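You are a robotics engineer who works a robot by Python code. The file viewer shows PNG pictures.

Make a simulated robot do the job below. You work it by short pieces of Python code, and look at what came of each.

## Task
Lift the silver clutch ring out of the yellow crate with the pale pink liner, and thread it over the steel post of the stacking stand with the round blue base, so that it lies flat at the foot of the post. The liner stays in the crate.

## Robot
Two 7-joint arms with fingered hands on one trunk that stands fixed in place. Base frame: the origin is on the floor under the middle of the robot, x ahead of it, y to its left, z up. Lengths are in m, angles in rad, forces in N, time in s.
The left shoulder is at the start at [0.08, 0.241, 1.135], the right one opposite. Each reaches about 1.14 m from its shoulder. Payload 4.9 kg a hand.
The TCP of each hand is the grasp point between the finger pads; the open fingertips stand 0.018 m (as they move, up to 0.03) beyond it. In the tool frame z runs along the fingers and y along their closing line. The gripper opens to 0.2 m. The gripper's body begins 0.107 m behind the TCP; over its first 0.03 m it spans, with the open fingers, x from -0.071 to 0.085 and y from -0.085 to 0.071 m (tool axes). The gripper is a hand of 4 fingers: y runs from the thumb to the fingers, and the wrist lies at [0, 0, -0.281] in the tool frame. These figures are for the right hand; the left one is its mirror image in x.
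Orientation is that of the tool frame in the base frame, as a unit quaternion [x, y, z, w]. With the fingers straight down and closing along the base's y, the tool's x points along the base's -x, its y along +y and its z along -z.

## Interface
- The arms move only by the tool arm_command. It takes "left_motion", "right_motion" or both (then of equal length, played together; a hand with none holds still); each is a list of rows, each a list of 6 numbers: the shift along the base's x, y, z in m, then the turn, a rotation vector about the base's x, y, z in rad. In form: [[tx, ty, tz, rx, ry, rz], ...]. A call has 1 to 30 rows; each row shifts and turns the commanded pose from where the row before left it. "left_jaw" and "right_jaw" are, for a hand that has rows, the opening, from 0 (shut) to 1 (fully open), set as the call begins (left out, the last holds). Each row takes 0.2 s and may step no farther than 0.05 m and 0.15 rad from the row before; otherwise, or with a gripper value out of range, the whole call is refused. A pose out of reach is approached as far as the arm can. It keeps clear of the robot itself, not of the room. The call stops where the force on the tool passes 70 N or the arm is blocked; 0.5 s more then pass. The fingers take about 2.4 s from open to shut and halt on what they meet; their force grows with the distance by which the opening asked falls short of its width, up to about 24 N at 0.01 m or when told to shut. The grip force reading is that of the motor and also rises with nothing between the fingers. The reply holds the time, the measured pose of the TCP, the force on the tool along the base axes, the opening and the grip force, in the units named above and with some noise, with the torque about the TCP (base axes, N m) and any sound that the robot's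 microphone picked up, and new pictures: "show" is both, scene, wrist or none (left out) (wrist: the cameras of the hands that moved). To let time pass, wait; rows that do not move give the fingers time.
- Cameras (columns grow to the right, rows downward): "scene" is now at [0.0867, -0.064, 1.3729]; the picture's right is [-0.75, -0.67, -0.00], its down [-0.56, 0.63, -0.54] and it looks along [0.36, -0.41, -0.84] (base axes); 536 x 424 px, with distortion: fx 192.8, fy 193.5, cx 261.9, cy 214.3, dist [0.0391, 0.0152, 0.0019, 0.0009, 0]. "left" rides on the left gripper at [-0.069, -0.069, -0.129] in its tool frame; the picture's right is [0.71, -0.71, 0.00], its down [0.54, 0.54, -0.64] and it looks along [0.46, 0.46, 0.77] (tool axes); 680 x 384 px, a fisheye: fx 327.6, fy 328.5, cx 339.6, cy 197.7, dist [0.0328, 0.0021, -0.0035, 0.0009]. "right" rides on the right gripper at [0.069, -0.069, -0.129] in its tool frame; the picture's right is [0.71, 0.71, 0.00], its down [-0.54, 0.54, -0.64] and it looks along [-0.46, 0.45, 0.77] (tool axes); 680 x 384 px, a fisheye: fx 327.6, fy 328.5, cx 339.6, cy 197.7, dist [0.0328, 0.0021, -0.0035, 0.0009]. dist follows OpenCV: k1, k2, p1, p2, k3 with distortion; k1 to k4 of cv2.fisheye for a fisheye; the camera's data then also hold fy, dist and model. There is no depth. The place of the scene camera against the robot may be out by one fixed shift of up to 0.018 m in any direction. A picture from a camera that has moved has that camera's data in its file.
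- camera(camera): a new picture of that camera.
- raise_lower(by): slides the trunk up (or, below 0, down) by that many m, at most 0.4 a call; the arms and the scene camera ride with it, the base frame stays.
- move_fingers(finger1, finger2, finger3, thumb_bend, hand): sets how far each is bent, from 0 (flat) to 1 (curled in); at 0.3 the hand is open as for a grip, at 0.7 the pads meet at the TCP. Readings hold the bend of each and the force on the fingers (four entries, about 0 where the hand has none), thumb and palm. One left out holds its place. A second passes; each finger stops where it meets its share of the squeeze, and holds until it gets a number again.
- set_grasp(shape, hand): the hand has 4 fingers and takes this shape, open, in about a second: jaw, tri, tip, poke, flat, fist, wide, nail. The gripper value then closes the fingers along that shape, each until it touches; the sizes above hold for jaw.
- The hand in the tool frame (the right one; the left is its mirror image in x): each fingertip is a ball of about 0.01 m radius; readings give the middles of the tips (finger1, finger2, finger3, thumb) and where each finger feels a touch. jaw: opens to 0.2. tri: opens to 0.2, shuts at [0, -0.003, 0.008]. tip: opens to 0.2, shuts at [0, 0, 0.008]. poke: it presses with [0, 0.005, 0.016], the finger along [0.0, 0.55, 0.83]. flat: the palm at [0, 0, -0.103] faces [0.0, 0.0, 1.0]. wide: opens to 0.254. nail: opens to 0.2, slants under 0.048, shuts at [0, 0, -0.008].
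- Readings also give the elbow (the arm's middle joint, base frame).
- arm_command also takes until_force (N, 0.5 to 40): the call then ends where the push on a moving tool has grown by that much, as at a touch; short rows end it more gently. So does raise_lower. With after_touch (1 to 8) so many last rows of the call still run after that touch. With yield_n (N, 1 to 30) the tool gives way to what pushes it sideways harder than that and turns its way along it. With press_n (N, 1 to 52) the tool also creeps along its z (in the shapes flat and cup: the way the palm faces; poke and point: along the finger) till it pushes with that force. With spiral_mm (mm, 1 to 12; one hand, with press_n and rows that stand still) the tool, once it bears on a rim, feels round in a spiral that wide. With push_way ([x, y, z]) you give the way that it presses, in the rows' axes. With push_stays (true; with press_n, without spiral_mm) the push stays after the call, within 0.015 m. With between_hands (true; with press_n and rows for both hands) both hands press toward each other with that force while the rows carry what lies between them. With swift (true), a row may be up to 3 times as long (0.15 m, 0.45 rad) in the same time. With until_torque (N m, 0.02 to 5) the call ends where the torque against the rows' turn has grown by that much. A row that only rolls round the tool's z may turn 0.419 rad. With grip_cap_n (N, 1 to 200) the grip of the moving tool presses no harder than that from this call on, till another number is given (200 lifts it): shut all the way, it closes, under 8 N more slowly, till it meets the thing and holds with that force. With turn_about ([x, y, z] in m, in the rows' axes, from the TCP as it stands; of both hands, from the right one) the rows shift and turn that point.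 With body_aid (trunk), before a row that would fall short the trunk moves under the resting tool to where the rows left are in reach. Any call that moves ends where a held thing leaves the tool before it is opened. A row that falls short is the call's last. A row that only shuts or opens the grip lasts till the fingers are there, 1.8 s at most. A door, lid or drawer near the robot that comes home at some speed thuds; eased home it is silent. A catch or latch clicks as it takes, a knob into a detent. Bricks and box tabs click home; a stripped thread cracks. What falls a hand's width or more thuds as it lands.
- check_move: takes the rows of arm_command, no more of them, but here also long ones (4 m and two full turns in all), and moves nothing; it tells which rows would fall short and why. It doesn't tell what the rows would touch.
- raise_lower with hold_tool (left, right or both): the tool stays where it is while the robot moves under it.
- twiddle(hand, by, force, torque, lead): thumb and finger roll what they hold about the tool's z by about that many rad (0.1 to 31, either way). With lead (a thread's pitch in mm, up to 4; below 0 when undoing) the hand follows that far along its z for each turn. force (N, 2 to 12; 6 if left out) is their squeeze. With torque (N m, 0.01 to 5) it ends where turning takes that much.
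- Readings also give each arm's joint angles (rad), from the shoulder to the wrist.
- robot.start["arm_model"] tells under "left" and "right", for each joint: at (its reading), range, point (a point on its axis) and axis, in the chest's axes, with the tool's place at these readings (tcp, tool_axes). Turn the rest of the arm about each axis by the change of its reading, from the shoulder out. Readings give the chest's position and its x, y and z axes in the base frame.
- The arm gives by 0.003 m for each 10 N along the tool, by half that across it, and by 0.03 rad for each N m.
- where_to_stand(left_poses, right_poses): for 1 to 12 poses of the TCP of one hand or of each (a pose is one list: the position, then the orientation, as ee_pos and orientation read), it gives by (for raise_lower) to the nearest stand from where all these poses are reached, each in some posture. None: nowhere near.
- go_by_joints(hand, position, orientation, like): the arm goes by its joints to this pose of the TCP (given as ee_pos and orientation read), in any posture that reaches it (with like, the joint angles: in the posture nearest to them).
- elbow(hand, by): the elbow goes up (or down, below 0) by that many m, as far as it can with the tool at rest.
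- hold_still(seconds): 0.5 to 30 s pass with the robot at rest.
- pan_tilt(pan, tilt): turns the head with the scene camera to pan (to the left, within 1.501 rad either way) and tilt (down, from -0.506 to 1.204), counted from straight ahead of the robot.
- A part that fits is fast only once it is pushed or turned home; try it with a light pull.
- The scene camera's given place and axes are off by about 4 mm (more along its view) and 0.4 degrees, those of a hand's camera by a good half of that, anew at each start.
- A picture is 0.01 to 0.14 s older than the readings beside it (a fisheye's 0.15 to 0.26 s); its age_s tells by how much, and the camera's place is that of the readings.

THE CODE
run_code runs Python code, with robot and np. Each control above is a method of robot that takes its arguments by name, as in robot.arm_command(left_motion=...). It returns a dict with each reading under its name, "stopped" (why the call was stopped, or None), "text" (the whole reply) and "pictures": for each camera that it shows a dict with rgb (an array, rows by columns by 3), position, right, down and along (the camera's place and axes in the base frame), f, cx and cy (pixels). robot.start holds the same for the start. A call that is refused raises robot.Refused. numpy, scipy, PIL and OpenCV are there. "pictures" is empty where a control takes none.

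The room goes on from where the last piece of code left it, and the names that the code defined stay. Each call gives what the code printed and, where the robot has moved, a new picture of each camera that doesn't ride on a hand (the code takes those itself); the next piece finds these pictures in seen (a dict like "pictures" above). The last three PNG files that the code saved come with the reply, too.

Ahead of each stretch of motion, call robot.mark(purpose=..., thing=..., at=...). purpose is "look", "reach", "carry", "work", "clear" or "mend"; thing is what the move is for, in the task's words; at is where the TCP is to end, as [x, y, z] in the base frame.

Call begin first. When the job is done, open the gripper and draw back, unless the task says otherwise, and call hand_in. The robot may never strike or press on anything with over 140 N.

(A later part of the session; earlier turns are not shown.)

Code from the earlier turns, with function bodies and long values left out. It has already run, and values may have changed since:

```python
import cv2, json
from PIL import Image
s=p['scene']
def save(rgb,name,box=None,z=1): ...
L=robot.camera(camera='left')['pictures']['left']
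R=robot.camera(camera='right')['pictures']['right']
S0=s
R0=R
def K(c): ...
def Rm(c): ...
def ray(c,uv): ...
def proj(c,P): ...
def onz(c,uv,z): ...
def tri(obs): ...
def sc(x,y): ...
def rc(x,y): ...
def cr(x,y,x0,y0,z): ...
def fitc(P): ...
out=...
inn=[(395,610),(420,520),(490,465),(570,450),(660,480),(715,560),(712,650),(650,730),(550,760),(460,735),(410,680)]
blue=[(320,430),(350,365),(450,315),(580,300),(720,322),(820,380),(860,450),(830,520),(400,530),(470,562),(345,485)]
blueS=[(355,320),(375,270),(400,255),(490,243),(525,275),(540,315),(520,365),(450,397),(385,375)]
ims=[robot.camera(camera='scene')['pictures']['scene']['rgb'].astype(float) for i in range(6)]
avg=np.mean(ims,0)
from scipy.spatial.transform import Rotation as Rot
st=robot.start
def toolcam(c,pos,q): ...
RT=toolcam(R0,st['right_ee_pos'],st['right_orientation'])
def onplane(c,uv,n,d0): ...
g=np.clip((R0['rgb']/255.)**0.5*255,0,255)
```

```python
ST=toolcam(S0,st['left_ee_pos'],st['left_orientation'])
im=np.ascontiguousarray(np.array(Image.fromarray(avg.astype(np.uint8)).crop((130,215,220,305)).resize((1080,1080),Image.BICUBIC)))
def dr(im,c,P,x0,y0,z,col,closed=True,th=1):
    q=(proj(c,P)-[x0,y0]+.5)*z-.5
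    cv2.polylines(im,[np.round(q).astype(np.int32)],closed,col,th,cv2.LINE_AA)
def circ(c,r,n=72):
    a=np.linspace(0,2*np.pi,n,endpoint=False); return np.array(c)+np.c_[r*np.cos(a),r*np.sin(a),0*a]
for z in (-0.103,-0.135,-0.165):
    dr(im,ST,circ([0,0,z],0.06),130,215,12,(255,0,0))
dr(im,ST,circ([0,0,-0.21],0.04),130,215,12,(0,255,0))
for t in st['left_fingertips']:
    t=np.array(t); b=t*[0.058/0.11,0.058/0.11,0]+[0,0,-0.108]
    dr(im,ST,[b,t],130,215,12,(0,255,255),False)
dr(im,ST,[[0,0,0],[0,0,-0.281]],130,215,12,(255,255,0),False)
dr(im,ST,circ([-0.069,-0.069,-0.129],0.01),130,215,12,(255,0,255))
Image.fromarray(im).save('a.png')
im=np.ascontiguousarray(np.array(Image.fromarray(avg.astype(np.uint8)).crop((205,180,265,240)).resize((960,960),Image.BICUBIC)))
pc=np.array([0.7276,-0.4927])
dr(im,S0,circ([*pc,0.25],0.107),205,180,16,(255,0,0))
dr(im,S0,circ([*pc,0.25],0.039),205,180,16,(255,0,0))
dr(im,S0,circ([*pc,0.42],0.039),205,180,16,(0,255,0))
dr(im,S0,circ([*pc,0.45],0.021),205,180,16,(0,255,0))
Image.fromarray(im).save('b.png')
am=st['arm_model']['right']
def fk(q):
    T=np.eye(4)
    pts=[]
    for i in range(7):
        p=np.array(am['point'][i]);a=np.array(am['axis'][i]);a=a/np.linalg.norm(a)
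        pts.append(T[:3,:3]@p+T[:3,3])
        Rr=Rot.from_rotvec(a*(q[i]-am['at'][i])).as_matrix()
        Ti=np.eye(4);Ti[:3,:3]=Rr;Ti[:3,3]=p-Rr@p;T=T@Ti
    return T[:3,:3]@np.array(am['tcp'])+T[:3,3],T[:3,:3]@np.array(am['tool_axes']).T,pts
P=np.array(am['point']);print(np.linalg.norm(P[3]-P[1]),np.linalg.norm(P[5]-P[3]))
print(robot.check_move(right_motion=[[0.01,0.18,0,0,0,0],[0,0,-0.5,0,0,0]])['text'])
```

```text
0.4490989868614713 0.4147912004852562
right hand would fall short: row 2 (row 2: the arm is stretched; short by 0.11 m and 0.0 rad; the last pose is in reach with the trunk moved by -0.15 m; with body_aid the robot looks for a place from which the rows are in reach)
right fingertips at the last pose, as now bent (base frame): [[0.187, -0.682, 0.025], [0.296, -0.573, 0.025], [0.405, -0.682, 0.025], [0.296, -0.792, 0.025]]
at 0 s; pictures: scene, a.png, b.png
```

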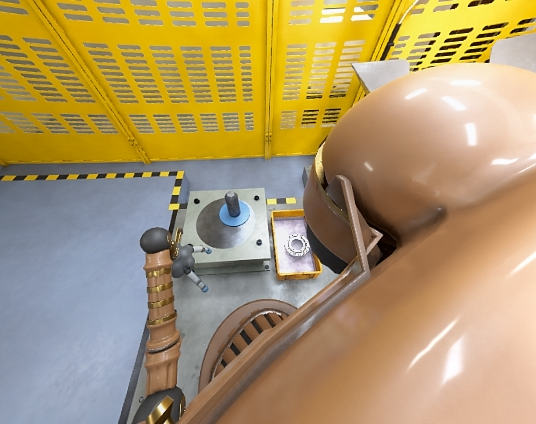

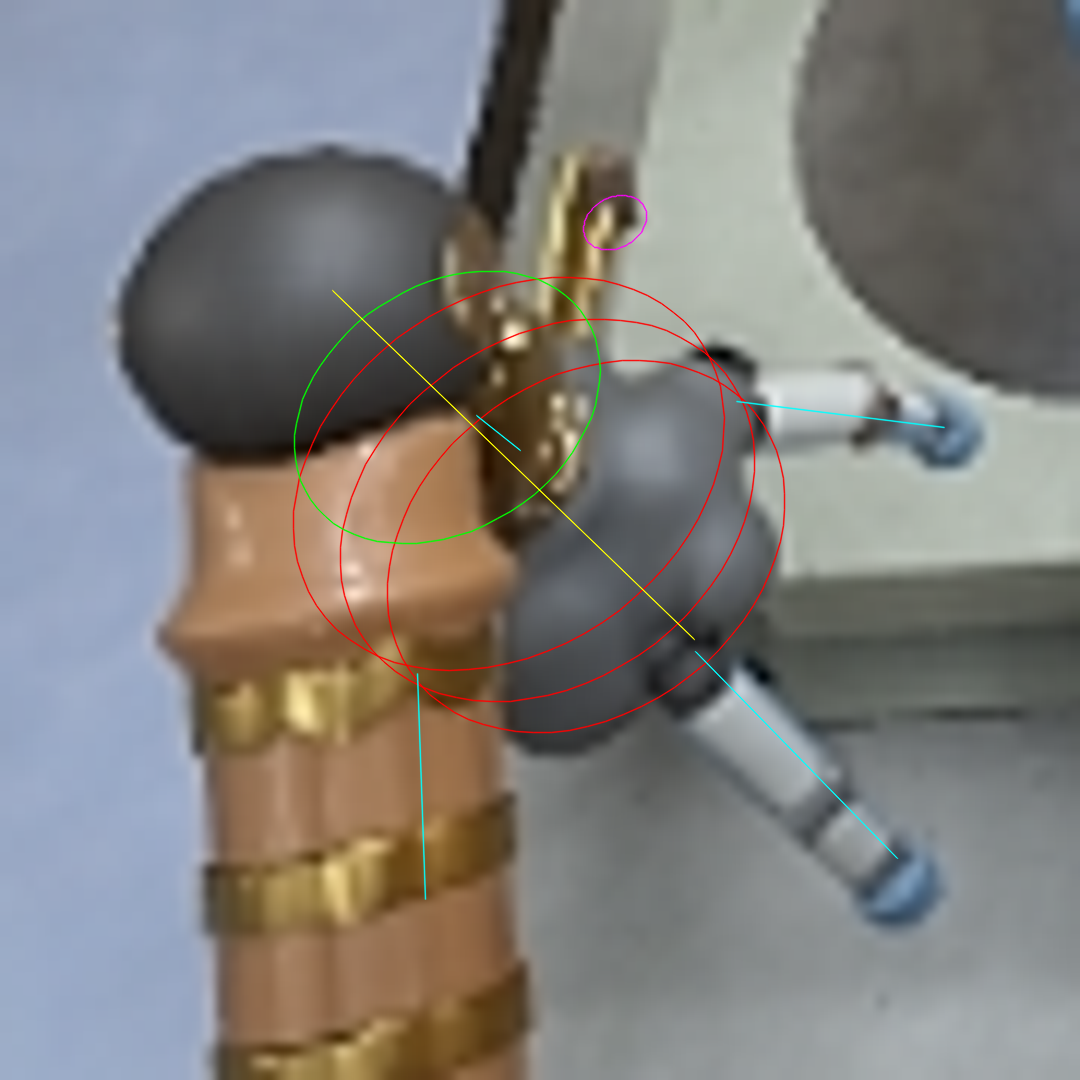

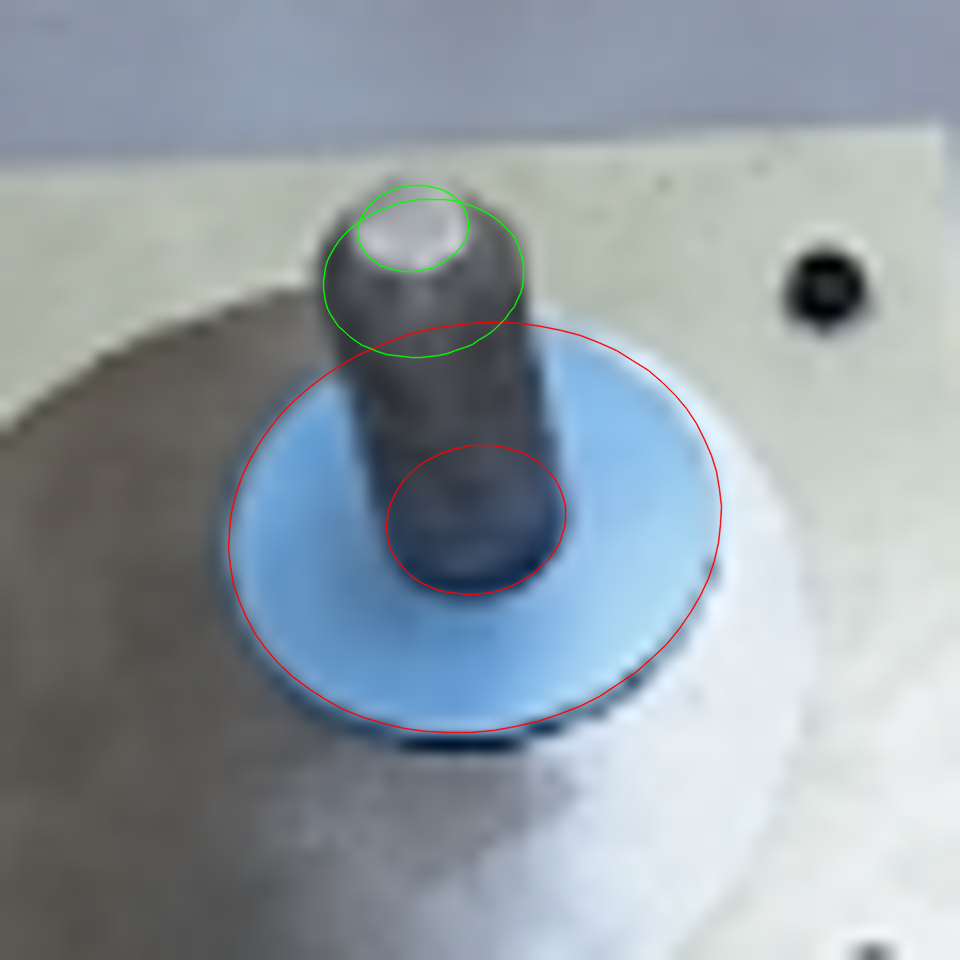

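```python
def brief(r,keys=('stopped','t','right_ee_pos','right_orientation','right_ft_force','right_moment','right_grip_width','right_grasp_force','right_bend','right_finger forces','right_fingertips','right_joint angles','right_elbow','trunk travel left (down, up)')):
    for k in keys:
        if k in r: print(k,r[k])
    for k in r:
        if k not in st and k not in keys: print('*',k,r[k])
robot.mark(purpose='reach',thing='silver clutch ring',at=[0.286,-0.862,0.38])
r=robot.raise_lower(by=-0.15); brief(r)
def grab(cam,n=4):
    rs=[robot.camera(camera=cam) for i in range(n)]
    c=dict(rs[-1]['pictures'][cam]); c['rgb']=np.mean([x['pictures'][cam]['rgb'].astype(float) for x in rs],0)
    for k in ('position','right','down','along'): c[k]=np.mean([x['pictures'][cam][k] for x in rs],0)
    return c
R1=grab('right'); S1=grab('scene')
save(R1['rgb'],'r.png',None,2); save(R1['rgb'],'r1.png',(320,40,520,200),6); save(S1['rgb'],'a.png',(160,140,350,300),6)
```

```text
stopped None
t 2.4
right_ee_pos [0.2873, -0.8632, 0.3818]
right_orientation [0.0, 1.0, 0.0, -0.001]
right_ft_force [0.5, -0.2, 0.2]
right_moment [0.02, 0.02, 0.0]
right_grip_width 0.1997
right_grasp_force 0.0
right_bend [0.3, 0.3, 0.3, 0.3]
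right_finger forces [0.1, 0.1, 0.0, 0.0, 0.0, 0.0]
right_fingertips [[0.1093, 0.0001, 0.008], [0.0001, 0.1085, 0.0077], [-0.1083, -0.0004, 0.008], [0.0002, -0.1097, 0.0081]]
right_joint angles [1.548, 0.513, -0.459, 1.333, 0.225, -1.794, -2.66]
right_elbow [0.1071, -0.4898, 0.6155]
trunk travel left (down, up) [-0.003, 0.837]
at 2 s; pictures: scene, r.png, r1.png, a.png
```

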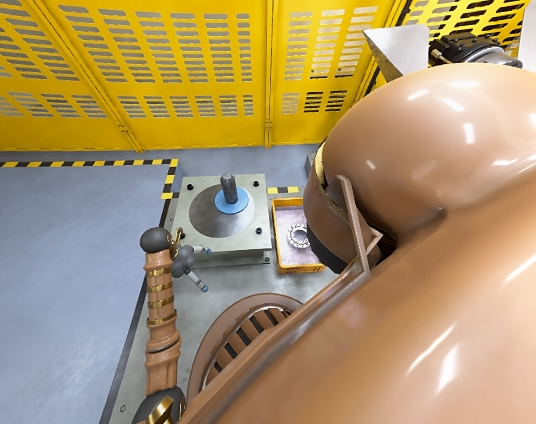

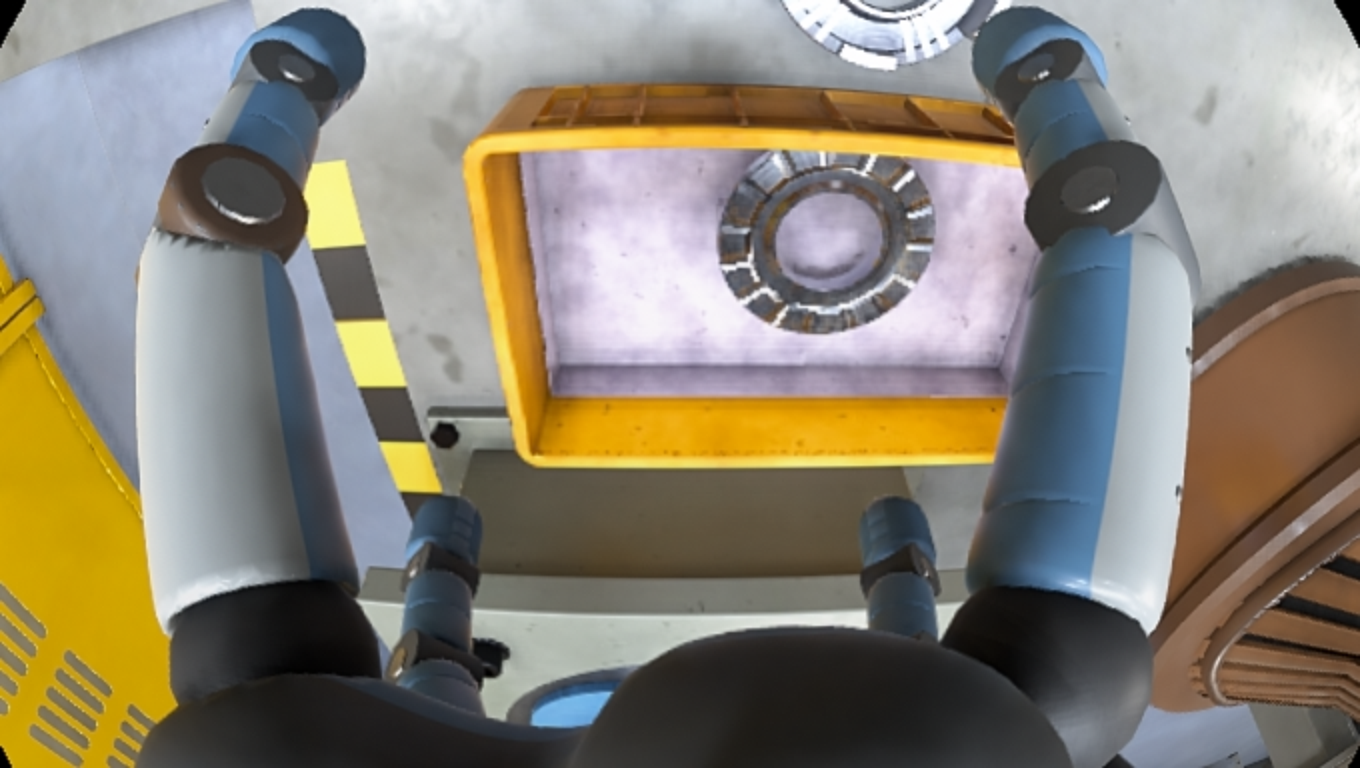

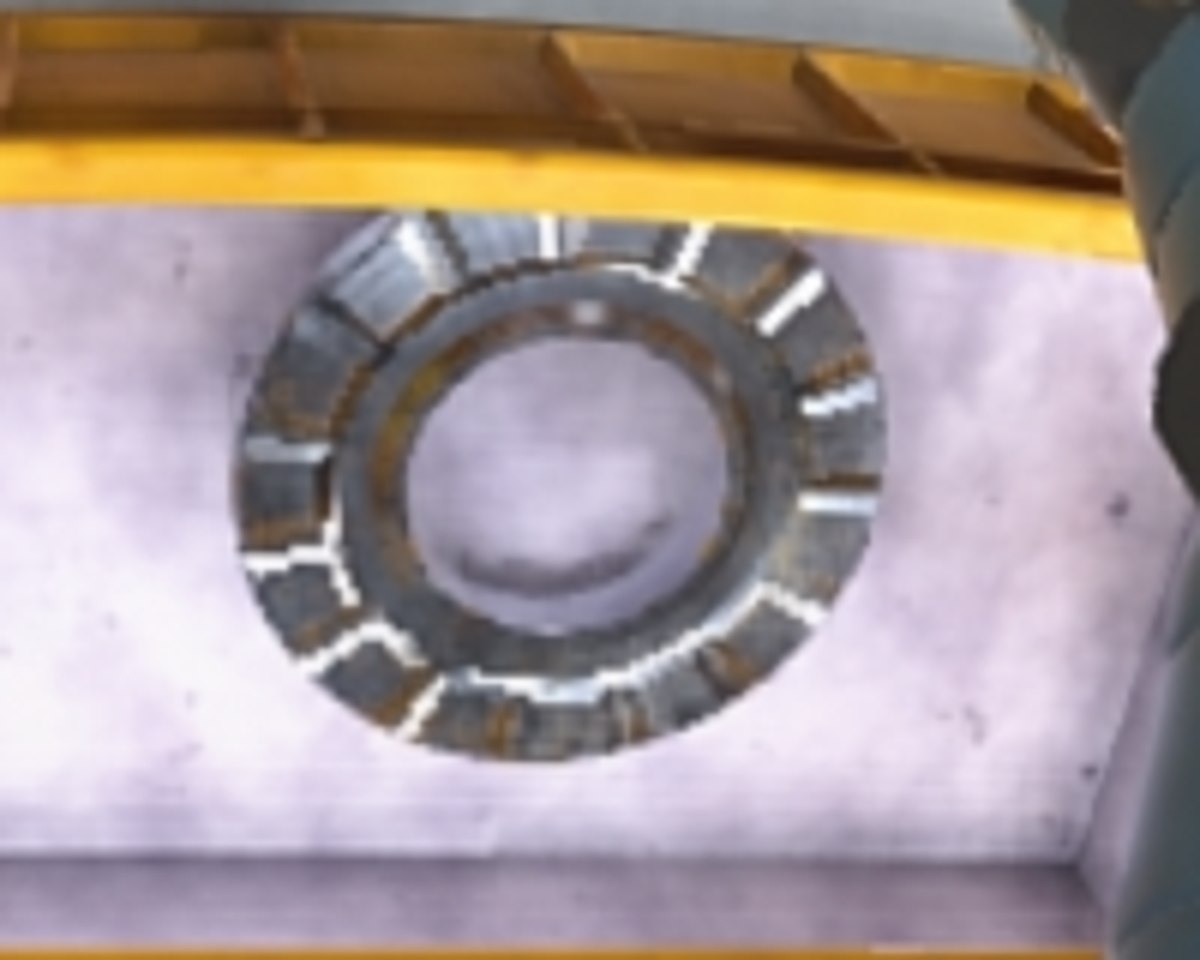

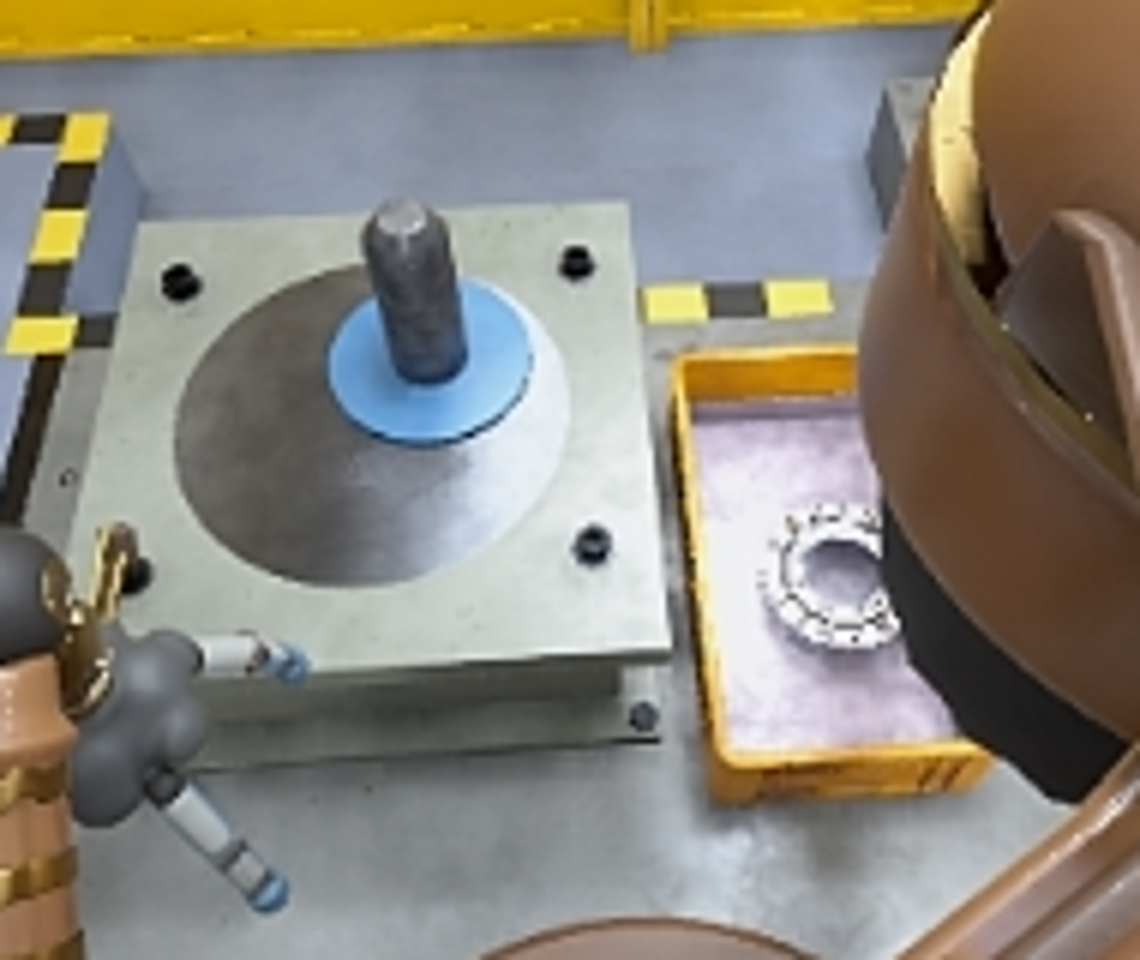

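```python
a0=lambda x,y:cr(x,y,320,0,7); a1=lambda x,y:cr(x,y,320,40,6)
for p,q in [((1112,655),(1118,507)),((193,412),(180,268)),((985,878),(975,722)),((1103,927),(1088,770))]:
    print('speck',tri([(R0,a0(*p)),(R1,a1(*q))]))
out1=[(238,500),(250,590),(305,675),(400,735),(530,762),(650,742),(740,692),(820,625),(872,530),(885,430)]
out0=[(245,600),(270,720),(330,810),(420,868),(530,890),(650,868),(760,800),(835,700),(862,580)]
inn1=[(370,480),(395,390),(470,325),(580,297),(690,330),(745,410),(742,500),(700,570),(630,618),(545,637),(460,620),(395,565)]
inn0=[(375,610),(400,510),(480,455),(570,437),(670,470),(730,550),(728,640),(665,725),(550,760),(460,738),(395,680)]
for z in (0.03,0.04,0.05,0.06):
    print(z,fitc(onz(R0,[a0(*p) for p in out0],z))[:2],fitc(onz(R1,[a1(*p) for p in out1],z))[:2])
    print('   ',fitc(onz(R0,[a0(*p) for p in inn0],z))[:2],fitc(onz(R1,[a1(*p) for p in inn1],z))[:2])
for p,q in [((515,88),(465,150)),((548,360),(525,463))]:
    print('rim',tri([(R0,rc(*p)),(R1,rc(*q))]))
def sc1(x,y): return cr(x,y,160,140,6)
print('post top',tri([(S0,cr(412,222,205,180,16)),(S1,sc1(402,216))]))
print('ring',tri([(S0,sc(822,508)),(S1,sc1(842,572)),(R0,a0(552,598)),(R1,a1(558,467))]))
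uu=np.array([-1,1,0])/2**.5; vv=np.array([1,1,0])/2**.5
for n,pts,z in [('liner far foot',[(556,364),(1000,367)],0.012),('near rim inner',[(500,152),(750,149),(1000,163)],0.12),('near rim outer',[(500,133),(750,127),(1000,143)],0.12),('far rim inner',[(545,455),(950,457)],0.12),('near bottom',[(520,90),(750,85),(950,96)],0.0)]:
    P=onz(R1,[rc(*p) for p in pts],z); print(n,P@uu,P@vv)
print('ring u,v',np.array([0.2955,-0.682,0])@uu,np.array([0.2955,-0.682,0])@vv)
```

```text
speck (array([ 0.1741, -0.5318, -0.0032]), [array([ 0., -0.]), array([-0.1,  0.1])])
speck (array([ 0.3348, -0.7905,  0.0157]), [array([-0.1,  0. ]), array([ 0.1, -0. ])])
speck (array([ 0.2535, -0.4882, -0.0105]), [array([ 0., -0.]), array([-0.,  0.])])
speck (array([ 0.231 , -0.4498, -0.0004]), [array([-0.,  0.]), array([ 0., -0.])])
0.03 (array([ 0.298, -0.677]), np.float64(0.09098730236438583)) (array([ 0.2986, -0.6756]), np.float64(0.09213078341569929))
    (array([ 0.296 , -0.6797]), np.float64(0.05207879937837436)) (array([ 0.297 , -0.6796]), np.float64(0.052888608323729804))
0.04 (array([ 0.2967, -0.681 ]), np.float64(0.08954626178211589)) (array([ 0.2969, -0.6809]), np.float64(0.09021657640519799))
    (array([ 0.2948, -0.6837]), np.float64(0.05125398469072341)) (array([ 0.2954, -0.6849]), np.float64(0.051789738422964166))
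0.05 (array([ 0.2954, -0.685 ]), np.float64(0.08810522119984884)) (array([ 0.2952, -0.6863]), np.float64(0.0883023693946904))
    (array([ 0.2935, -0.6877]), np.float64(0.05042917000306441)) (array([ 0.2937, -0.6901]), np.float64(0.05069086852220447))
0.06 (array([ 0.2942, -0.689 ]), np.float64(0.08666418061758101)) (array([ 0.2935, -0.6916]), np.float64(0.0863881623841806))
    (array([ 0.2923, -0.6917]), np.float64(0.049604355315418784)) (array([ 0.2921, -0.6954]), np.float64(0.04959199862144102))
rim (array([ 0.3921, -0.938 ,  0.1411]), [array([0.5, 0.4]), array([-0.6, -0.5])])
rim (array([ 0.6018, -0.7394,  0.116 ]), [array([0.3, 0.1]), array([-0.4, -0.1])])
post top (array([ 0.7196, -0.488 ,  0.4644]), [array([ 0.1, -0. ]), array([-0.1,  0. ])])
ring (array([ 0.2937, -0.6847,  0.0358]), [array([-0.2, -0.2]), array([-0.2, -0.1]), array([ 0.4, -0.7]), array([ 1.1, -0.6])])
liner far foot [-0.9307 -0.4798] [-0.1268 -0.1247]
near rim inner [-0.9243 -0.7688 -0.6011] [-0.3756 -0.3745 -0.3763]
near rim outer [-0.9227 -0.7695 -0.6043] [-0.3881 -0.3888 -0.3902]
far rim inner [-0.927  -0.5682] [-0.1114 -0.1049]
near bottom [-0.936  -0.7575 -0.5939] [-0.3868 -0.3874 -0.3903]
ring u,v -0.6911968786098501 -0.27329677092860066
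at 2 s; pictures: none, as the robot has not moved
```

```python
robot.mark(purpose='reach',thing='silver clutch ring',at=[0.35,-0.625,0.03])
r=robot.move_fingers(finger1=0.66,finger2=0.66,finger3=0.0,thumb_bend=0.0,hand='right'); brief(r)
R2=grab('right',2); save(R2['rgb'],'r.png',None,2)
brief(robot.camera(camera='right'),('t','right_bend','right_fingertips'))
```

```text
stopped None
t 4.4
right_ee_pos [0.2867, -0.8614, 0.384]
right_orientation [0.0, 1.0, 0.0, -0.001]
right_ft_force [0.0, 0.0, 0.6]
right_moment [0.01, 0.02, -0.01]
right_grip_width 0.1339
right_grasp_force 0.1
right_bend [0.57, 0.57, 0.0, 0.0]
right_finger forces [0.1, 0.0, 0.0, 0.0, 0.0, 0.1]
right_fingertips [[0.0385, 0.0001, 0.0131], [0.0, 0.0391, 0.0131], [-0.1405, 0.0001, -0.0112], [0.0004, -0.1404, -0.0121]]
right_joint angles [1.55, 0.511, -0.459, 1.339, 0.223, -1.798, -2.662]
right_elbow [0.1071, -0.4898, 0.6155]
trunk travel left (down, up) [-0.003, 0.837]
* left_mean force [-0.06, 0.01, 0.2]
* right_mean force [-0.22, 0.13, -0.15]
* taken
at 4 s; pictures: scene, r.png
```

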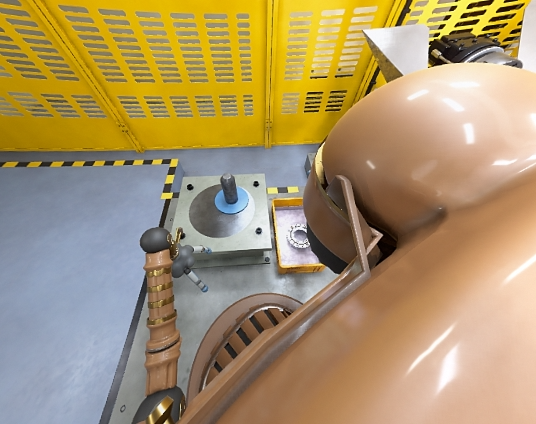

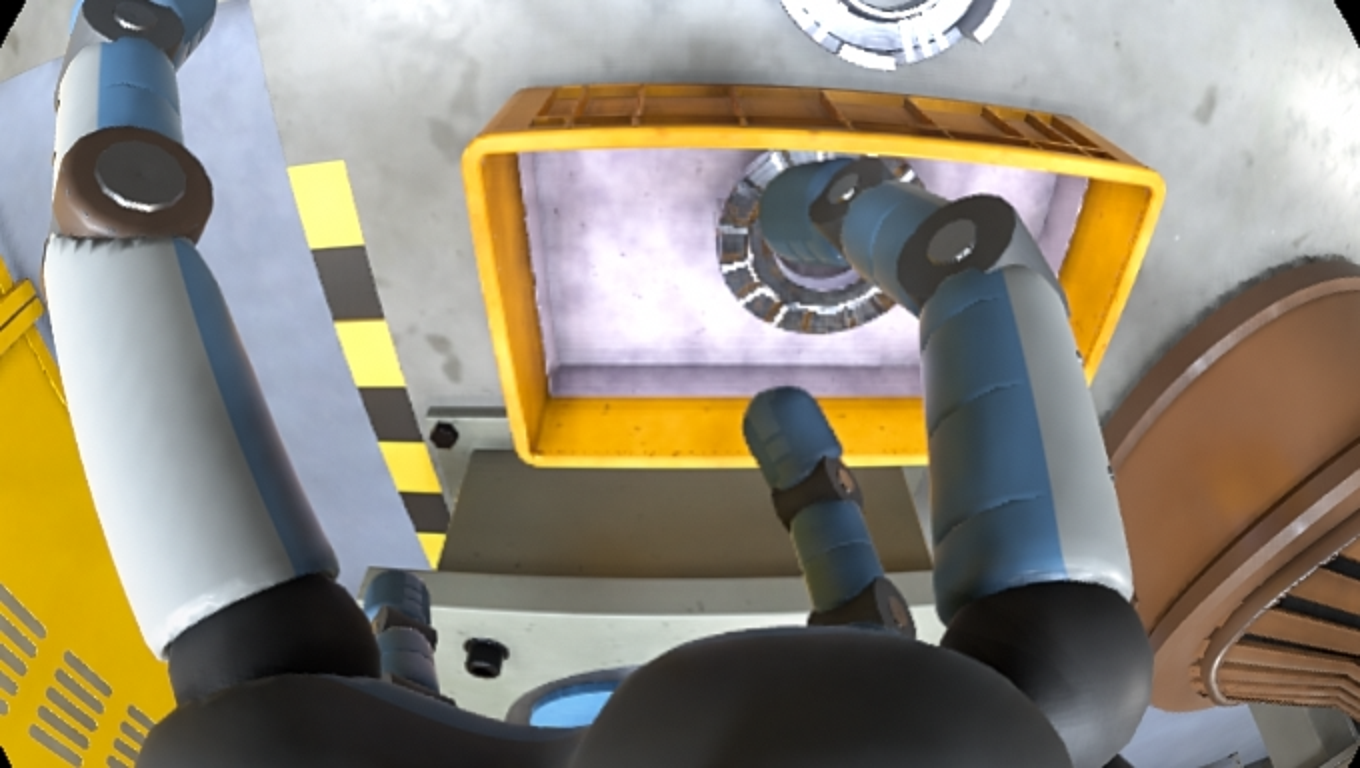

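```python
r=robot.hold_still(seconds=0.5); print(r['text'])
RT=toolcam(R1,[0.2873,-0.8632,0.3818],[0,1,0,-0.001])
print(proj(RT,r['right_fingertips'])*2)
print('thumb joints',onplane(RT,[rc(133,15),rc(140,173)],[1,0,0],0.011))
print('f1 joints',onplane(RT,[rc(843,186),rc(952,241)],[0,1,0],-0.011))
```

```text
t: 4.9
left_ee_pos: [0.4956, -0.0463, 0.4086]
left_orientation: [0.0, 1.0, 0.001, -0.001]
left_ft_force: [0.9, 0.0, -0.6]
left_mean force: [-0.17, 0.19, 0.01]
left_moment: [0.01, -0.01, -0.03]
left_grip_width: 0.2001
left_grasp_force: 0.0
left_shape: jaw
left_bend: [0.3, 0.3, 0.3, 0.3]
left_finger forces: [0.0, 0.0, 0.1, 0.0, 0.0, 0.1]
left_fingertips: [[-0.1107, -0.0004, 0.0075], [0.0002, 0.1103, 0.0089], [0.1085, -0.0004, 0.0082], [-0.0001, -0.1098, 0.0083]]
left_joint angles: [-0.271, 0.169, -0.375, 1.855, 0.07, -2.011, 2.241]
left_elbow: [0.1827, 0.1956, 0.5518]
right_ee_pos: [0.2867, -0.8613, 0.3838]
right_orientation: [0.0, 1.0, 0.0, -0.001]
right_ft_force: [0.2, -0.4, -0.5]
right_mean force: [-0.28, 0.28, -0.28]
right_moment: [-0.01, 0.0, 0.02]
right_grip_width: 0.1295
right_grasp_force: 0.1
right_shape: fingers
right_bend: [0.64, 0.64, 0.0, 0.0]
right_finger forces: [0.0, 0.0, 0.0, 0.0, 0.0, 0.0]
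right_fingertips: [[0.0239, -0.0002, 0.0084], [0.0005, 0.0243, 0.0088], [-0.1405, 0.0001, -0.0112], [0.0004, -0.1404, -0.0121]]
right_joint angles: [1.55, 0.511, -0.459, 1.339, 0.225, -1.798, -2.662]
right_elbow: [0.1071, -0.4898, 0.6155]
trunk travel left (down, up): [-0.003, 0.837]
chest position: [0.0027, -0.0029, 0.9855]
chest axes: [[1.0, 0.0, -0.0023], [0.0, 1.0, 0.0028], [0.0023, -0.0028, 1.0]]
head pan, tilt: [-0.843, 0.993]
[[746.2312 286.4676]
 [741.1722 392.4289]
 [403.889  603.7567]
 [168.7731   1.793 ]]
thumb joints [[ 0.011  -0.1294 -0.0398]
 [ 0.011  -0.1029 -0.0664]]
f1 joints [[ 0.0587 -0.011  -0.0046]
 [ 0.0696 -0.011  -0.0439]]
at 5 s; pictures: scene
```

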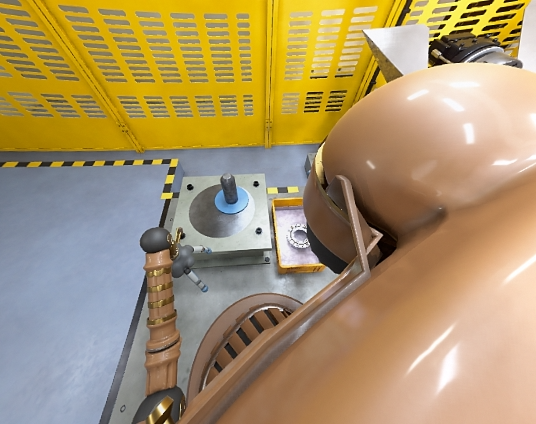

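```python
zz=np.array([0,0,1.])
RD=Rot.from_quat([0,1,0,0])
def ori(out_deg,gamma_deg):
    # out_deg: base azimuth from hand axis to ring centre; gamma>0: that side is lower
    o=np.array([np.cos(np.radians(out_deg)),np.sin(np.radians(out_deg)),0])
    return Rot.from_rotvec(np.cross(zz,o)*np.radians(gamma_deg))*Rot.from_rotvec(zz*np.radians(out_deg-315))*RD
M=np.array([-0.0700,-0.0702,-0.0117])
last=r
def pose(r=None):
    r=r or last; return np.array(r['right_ee_pos']),Rot.from_quat(r['right_orientation'])
def rows_from(Ps,Rs):
    return [list(map(float,np.r_[Ps[i+1]-Ps[i],(Rs[i+1]*Rs[i].inv()).as_rotvec()])) for i in range(len(Ps)-1)]
def ease(n):
    t=np.linspace(0,1,n+1); return 0.75*(3*t**2-2*t**3)+0.25*t
def bez(C,s):
    C=[np.array(c,float) for c in C]
    while len(C)>1: C=[(1-s)*C[i]+s*C[i+1] for i in range(len(C)-1)]
    return C[0]
def path(C,Ra,Rb,n,rend=1.0):
    ss=ease(n); rv=(Rb*Ra.inv()).as_rotvec()
    Ps=[bez(C,s) for s in ss]; Rs=[Rot.from_rotvec(rv*min(1,s/rend))*Ra for s in ss]
    rows=rows_from(Ps,Rs); A=np.array(rows)
    print('max step',np.linalg.norm(A[:,:3],axis=1).max(),np.linalg.norm(A[:,3:],axis=1).max())
    return rows,Ps,Rs
ring=np.array([0.296,-0.6815,0.04])
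Rg=ori(225,6)
Pg=ring-0.006*vv-0.005*zz-Rg.apply(M); print(Pg,Rg.as_quat())
Ppre=Pg+[0,0,0.125]-0.004*vv
p0=np.array([0.2867,-0.8615,0.3835])
rows,Ps,Rs=path([p0,[Ppre[0]-0.01,Ppre[1]-0.03,0.30],Ppre],RD,Rg,17)
print(robot.check_move(right_motion=rows+[[0,0,-0.135,0,0,0]])['text'])
for P,Rr in zip(Ps,Rs):
    T=P+Rr.apply(np.array(last['right_fingertips'])); print(P,'low tip',T[:,2].min().round(3),'max v',(T@vv).max().round(3))
```

```text
[ 0.3624 -0.6153  0.0337] [0.7061 0.7061 0.0523 0.    ]
max step 0.029035757395367637 0.12715113919533205
every row is in reach
right fingertips at the last pose, as now bent (base frame): [[0.36, -0.594, 0.016], [0.384, -0.618, 0.016], [0.359, -0.76, 0.024], [0.218, -0.619, 0.025]]
[ 0.2867 -0.8615  0.3835] low tip 0.375 max v -0.307
[ 0.2895 -0.8521  0.3798] low tip 0.371 max v -0.302
[ 0.2938 -0.8373  0.3736] low tip 0.365 max v -0.294
[ 0.2994 -0.8183  0.3652] low tip 0.357 max v -0.285
[ 0.3059 -0.7965  0.3546] low tip 0.346 max v -0.276
[ 0.3128 -0.773   0.342 ] low tip 0.334 max v -0.268
[ 0.3199 -0.7491  0.3277] low tip 0.319 max v -0.261
[ 0.3268 -0.7259  0.3118] low tip 0.304 max v -0.256
[ 0.3334 -0.7041  0.2945] low tip 0.287 max v -0.238
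[ 0.3392 -0.6844  0.2764] low tip 0.269 max v -0.219
[ 0.3444 -0.6673  0.2577] low tip 0.25 max v -0.204
[ 0.3487 -0.653   0.2389] low tip 0.231 max v -0.191
[ 0.3522 -0.6416  0.2207] low tip 0.213 max v -0.182
[ 0.3549 -0.6328  0.2035] low tip 0.196 max v -0.175
[ 0.3569 -0.6265  0.188 ] low tip 0.181 max v -0.17
[ 0.3583 -0.6222  0.175 ] low tip 0.168 max v -0.167
[ 0.3591 -0.6195  0.165 ] low tip 0.158 max v -0.165
[ 0.3596 -0.6181  0.1587] low tip 0.152 max v -0.164
at 5 s; pictures: scene
```

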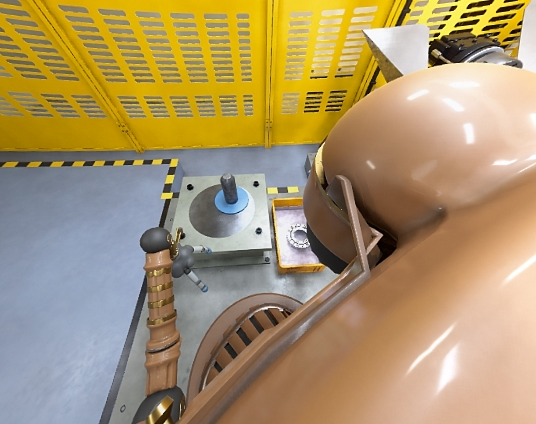

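```python
robot.mark(purpose='reach',thing='silver clutch ring',at=list(map(float,Pg)))
last=robot.arm_command(right_motion=rows); brief(last)
R3=grab('right',4); P3=pose(); save(R3['rgb'],'r.png',None,2)
```

```text
stopped None
t 8.8
right_ee_pos [0.359, -0.6175, 0.158]
right_orientation [0.706, 0.706, 0.055, -0.001]
right_ft_force [-0.3, -0.2, -0.2]
right_moment [0.03, 0.03, 0.0]
right_grip_width 0.1288
right_grasp_force 0.1
right_bend [0.66, 0.66, 0.0, 0.0]
right_finger forces [0.0, 0.0, 0.1, 0.0, 0.0, 0.2]
right_fingertips [[0.02, -0.0004, 0.0089], [0.0006, 0.0198, 0.0087], [-0.1398, 0.0007, -0.0108], [0.0004, -0.1404, -0.0121]]
right_joint angles [1.288, 0.073, -0.318, 1.351, 0.131, -1.442, -0.988]
right_elbow [0.1109, -0.3069, 0.5437]
trunk travel left (down, up) [-0.003, 0.837]
* right joints allow a turn about the tool's z of [4.014, -1.92]
at 9 s; pictures: scene, r.png
```

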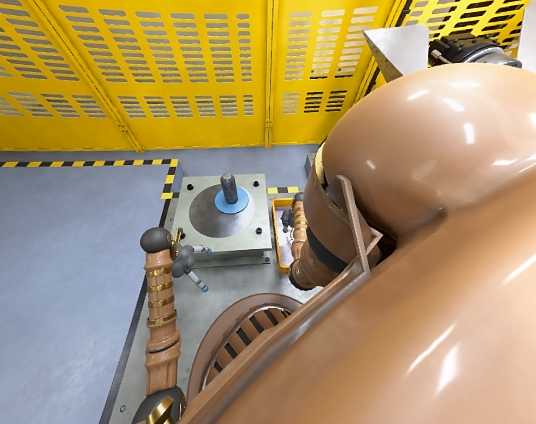

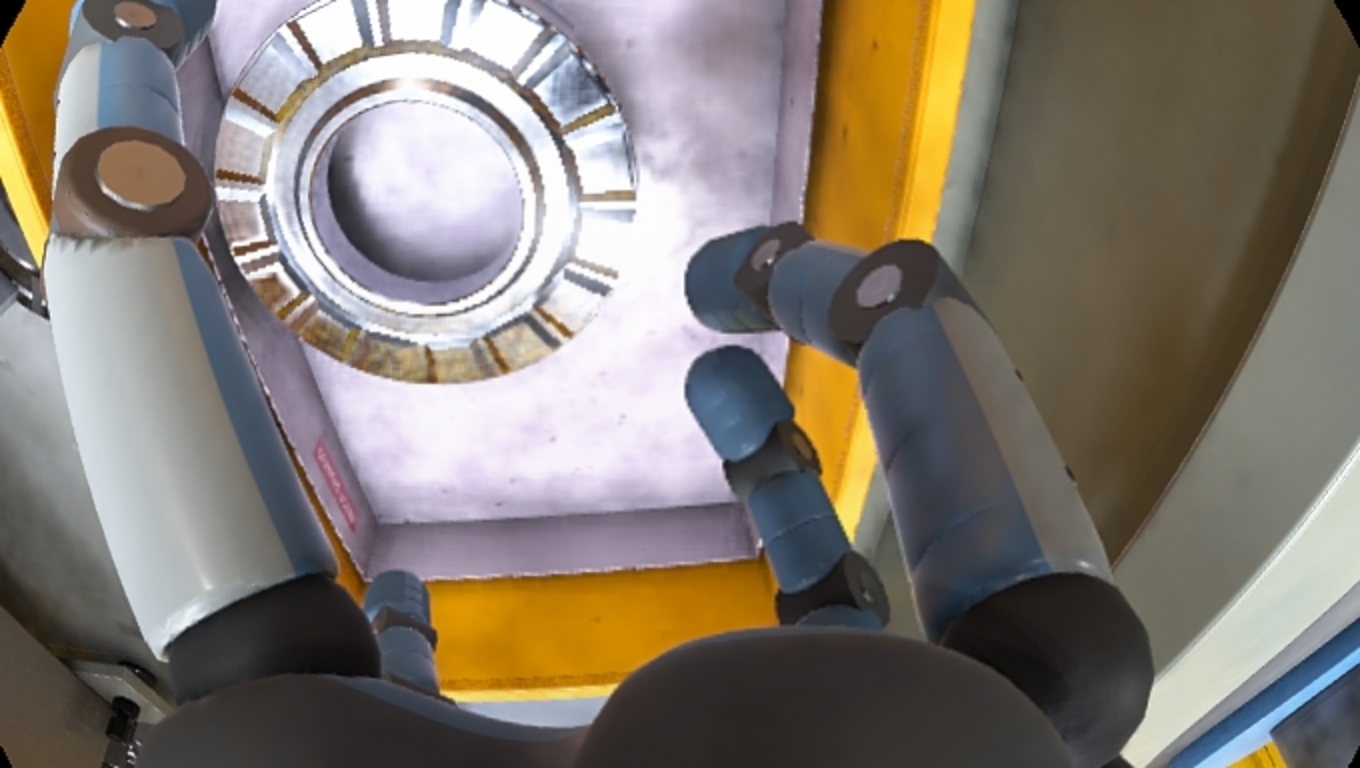

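```python
def zoom(c,box,z):
    return np.ascontiguousarray(np.array(Image.fromarray(np.clip(c['rgb'],0,255).astype(np.uint8)).crop(box).resize(((box[2]-box[0])*z,(box[3]-box[1])*z),Image.BICUBIC)))
im=zoom(R3,(90,0,340,210),5); Image.fromarray(im).save('a.png')
for z,rad,col in ((0.04,0.09,(255,0,0)),(0.04,0.048,(0,255,0)),(0.01,0.048,(0,0,255)),(0.01,0.09,(0,0,255))):
    dr(im,R3,circ([ring[0],ring[1],z],rad),90,0,5,col)
Image.fromarray(im).save('b.png')
for a,b in [((553,438),(1,1))]:
    pass
print(proj(R3,[[0.3348,-0.7905,0.0157]])*2)
for n,pts,z in [('liner far foot',[(787,10),(775,215)],0.008),('liner far top',[(822,10),(806,215)],0.05),('far rim inner',[(938,10),(900,220)],0.12),('far rim outer',[(976,10),(937,240)],0.12),('liner near foot',[(305,350),(376,520)],0.008)]:
    P=onz(R3,[rc(*p) for p in pts],z); print(n,P@uu,P@vv)
RT=toolcam(R3,P3[0],P3[1].as_quat())
print('f1 joints',onplane(RT,[rc(767,254),rc(880,285)],[0,1,0],-0.012),'back',onplane(RT,[rc(975,305),rc(1110,570)],[0,1,0],0.0))
```

```text
[[393.0695 376.2639]]
liner far foot [-0.6257 -0.7218] [-0.123  -0.1225]
liner far top [-0.6202 -0.7029] [-0.1213 -0.1206]
far rim inner [-0.6097 -0.6727] [-0.1113 -0.1132]
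far rim outer [-0.6082 -0.6795] [-0.0997 -0.099 ]
liner near foot [-0.7784 -0.9194] [-0.3725 -0.3753]
f1 joints [[ 0.0361 -0.012  -0.0106]
 [ 0.0548 -0.012  -0.0453]] back [[ 0.0648  0.     -0.0481]
 [ 0.0637  0.     -0.0981]]
at 9 s; pictures: a.png, b.png
```

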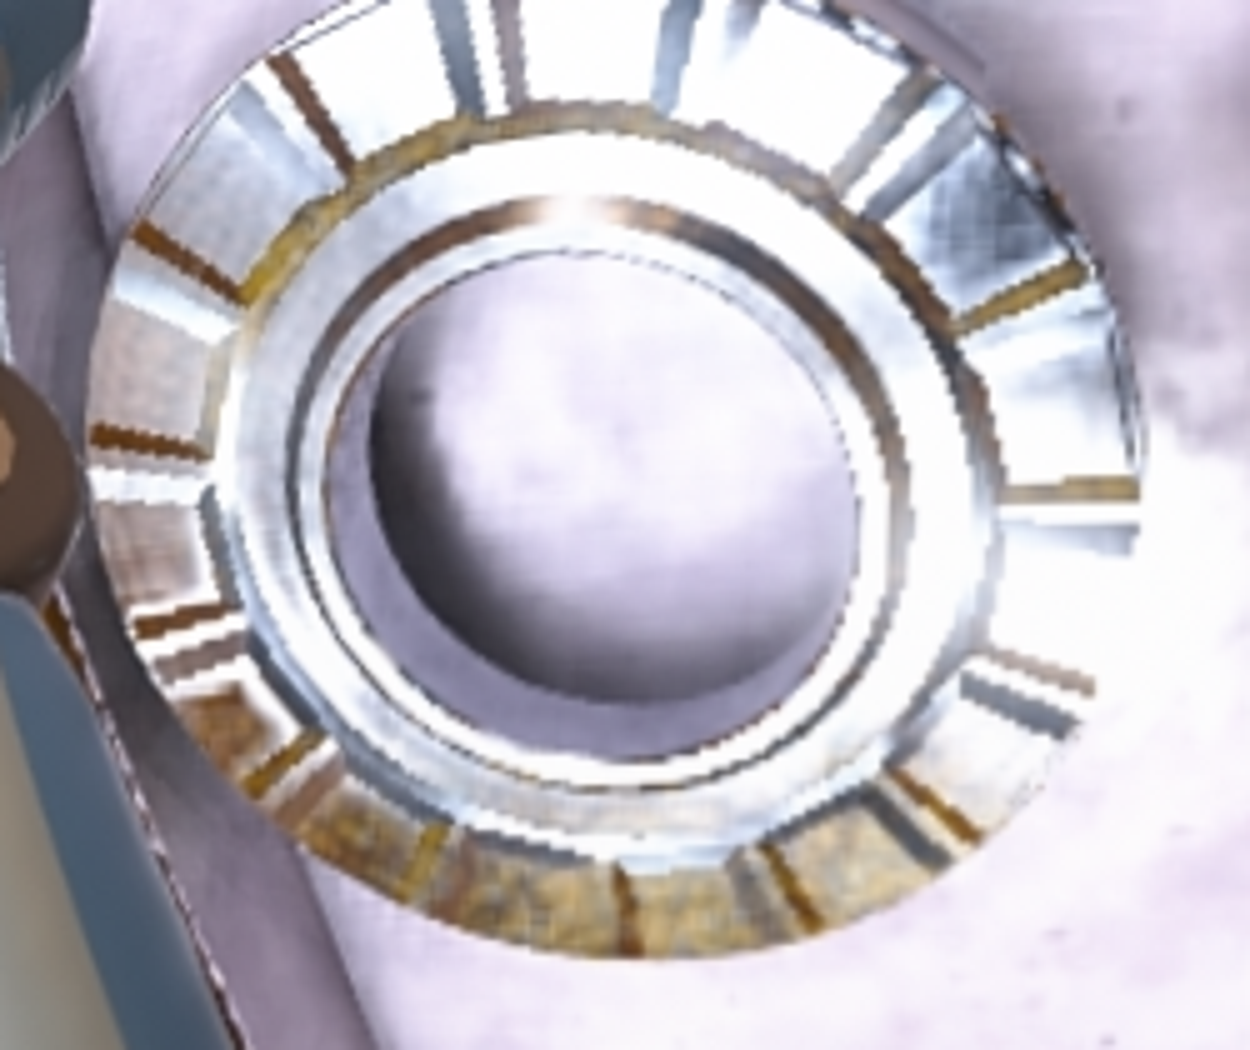

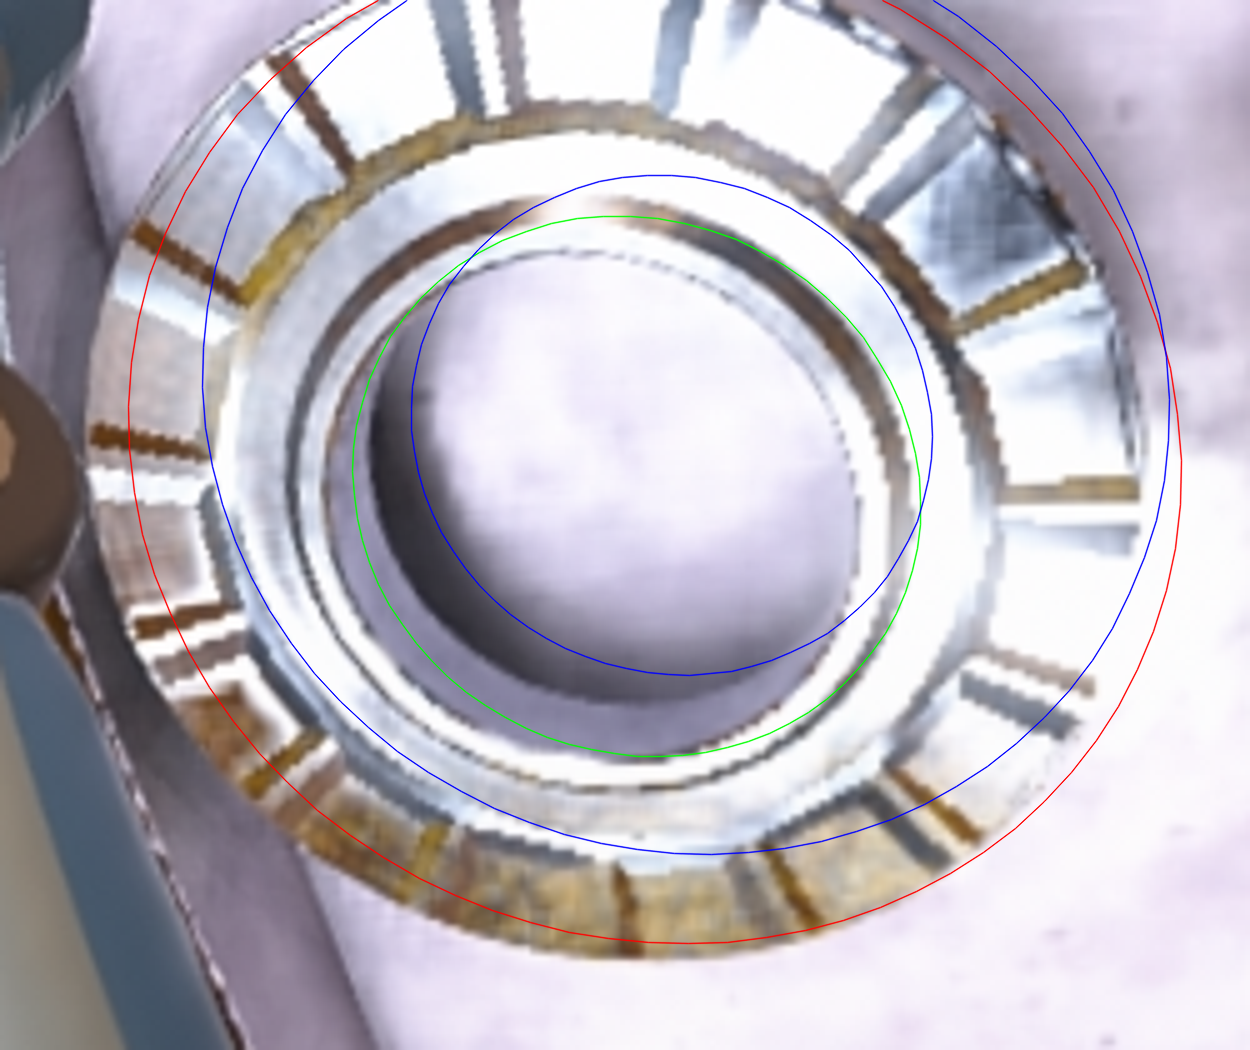

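```python
from scipy.optimize import least_squares
a3=lambda x,y:cr(x,y,90,0,5)
out3=[(88,400),(92,500),(122,610),(170,705),(235,785),(300,850),(400,907),(520,946),(650,961),(790,945),(900,900),(1000,832),(1075,735),(1135,555),(1143,450)]
bore3=[(325,480),(340,400),(400,315),(480,268),(570,251),(680,272),(780,335),(838,420),(860,520),(835,640),(770,715),(660,760),(550,750),(440,700),(365,615)]
bot3=[(370,440),(385,530),(440,620),(530,680),(640,703),(740,685),(810,640)]
cham3=[(288,480),(310,375),(380,275),(470,213),(580,195),(700,215),(810,285),(885,380),(913,510),(885,640),(790,745),(640,792),(500,760),(370,670),(305,570)]
for z in (0.02,0.03,0.04,0.05):
    print(z,[np.round(np.r_[f[0],f[1],f[2]],4) for f in [fitc(onz(R3,[a3(*p) for p in pp],z)) for pp in (out3,bore3,bot3,cham3)]])
P0=(np.array(st['right_ee_pos']),Rot.from_quat(st['right_orientation'])); P1=(np.array([0.2873,-0.8632,0.3818]),Rot.from_quat([0,1,0,-0.001]))
def adj(c,Pp,x):
    # x: shift (3) and turn (3) of the camera in the tool frame
    Rt=Pp[1]; d=dict(c); d['position']=c['position']+Rt.apply(x[:3]); Q=Rot.from_rotvec(Rt.apply(x[3:6]))
    for k in ('right','down','along'): d[k]=Q.apply(c[k])
    return d
def cres(c,uv,cx,cy,z,rad):
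    P=onz(c,uv,z); dist=np.linalg.norm(P-c['position'],axis=1)
    return (np.hypot(P[:,0]-cx,P[:,1]-cy)-rad)/dist*c['f']
def res(x):
    cx,cy,zt,ro,zb,rb,z0,rch=x[:8]; m=x[8:14]
    c0=adj(R0,P0,m);c1=adj(R1,P1,m);c3=adj(R3,P3,m)
    for c,o in ((c0,x[14:17]),(c1,x[17:20]),(c3,x[20:23])): c['position']=c['position']+o
    e=[cres(c0,[a0(*p) for p in out0],cx,cy,zt,ro),cres(c1,[a1(*p) for p in out1],cx,cy,zt,ro),cres(c3,[a3(*p) for p in out3],cx,cy,zt,ro),
       cres(c3,[a3(*p) for p in bore3],cx,cy,zb,rb),cres(c3,[a3(*p) for p in bot3],cx,cy,z0,rb),
       cres(c0,[a0(*p) for p in inn0[:7]],cx,cy,zb+0.002,rch),cres(c1,[a1(*p) for p in inn1[:7]],cx,cy,zb+0.002,rch),cres(c3,[a3(*p) for p in cham3],cx,cy,zb+0.002,rch),
       cres(c1,[a1(*p) for p in [(460,560),(540,587),(620,565),(660,525)]],cx,cy,z0,rb)*0.5]
    return np.r_[np.concatenate(e)/0.5,m[:3]/0.0015,m[3:]/0.003,x[14:]/0.001]
x0=np.r_[0.293,-0.685,0.04,0.09,0.035,0.046,0.01,0.05,np.zeros(15)]
sol=least_squares(res,x0,x_scale=0.001); print(sol.x,np.sqrt(np.mean(sol.fun**2)))
print(np.sqrt(np.diag(np.linalg.inv(sol.jac.T@sol.jac)))[:14])
```

```text
0.02 [array([ 0.2931, -0.6993,  0.0989,  0.0005]), array([ 0.2932, -0.6989,  0.0496,  0.0004]), array([ 0.2925, -0.6876,  0.0463,  0.0002]), array([ 0.2933, -0.6969,  0.0576,  0.0005])]
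0.03 [array([ 0.2927, -0.6941,  0.0953,  0.0005]), array([ 0.2927, -0.6937,  0.0477,  0.0004]), array([ 0.292 , -0.6828,  0.0446,  0.0002]), array([ 0.2928, -0.6918,  0.0555,  0.0005])]
0.04 [array([ 0.2922, -0.6889,  0.0916,  0.0004]), array([ 0.2923, -0.6885,  0.0459,  0.0004]), array([ 0.2916, -0.6781,  0.0429,  0.0002]), array([ 0.2923, -0.6867,  0.0533,  0.0005])]
0.05 [array([ 0.2917, -0.6837,  0.0879,  0.0004]), array([ 0.2918, -0.6833,  0.044 ,  0.0004]), array([ 0.2911, -0.6733,  0.0411,  0.0002]), array([ 0.2918, -0.6816,  0.0512,  0.0005])]
[ 0.2934 -0.6841  0.0469  0.0889  0.0429  0.0452  0.0248  0.0524  0.0012
  0.0006  0.0001 -0.0003  0.0009 -0.0015 -0.0003 -0.0008  0.0001 -0.0001
  0.0007 -0.0002  0.0004  0.0001  0.0001] 1.5405097310265092
[0.0011 0.001  0.0025 0.0005 0.0025 0.0003 0.0026 0.0003 0.0012 0.0012
 0.0015 0.0019 0.0023 0.0028]
at 9 s; pictures: none, as the robot has not moved
```

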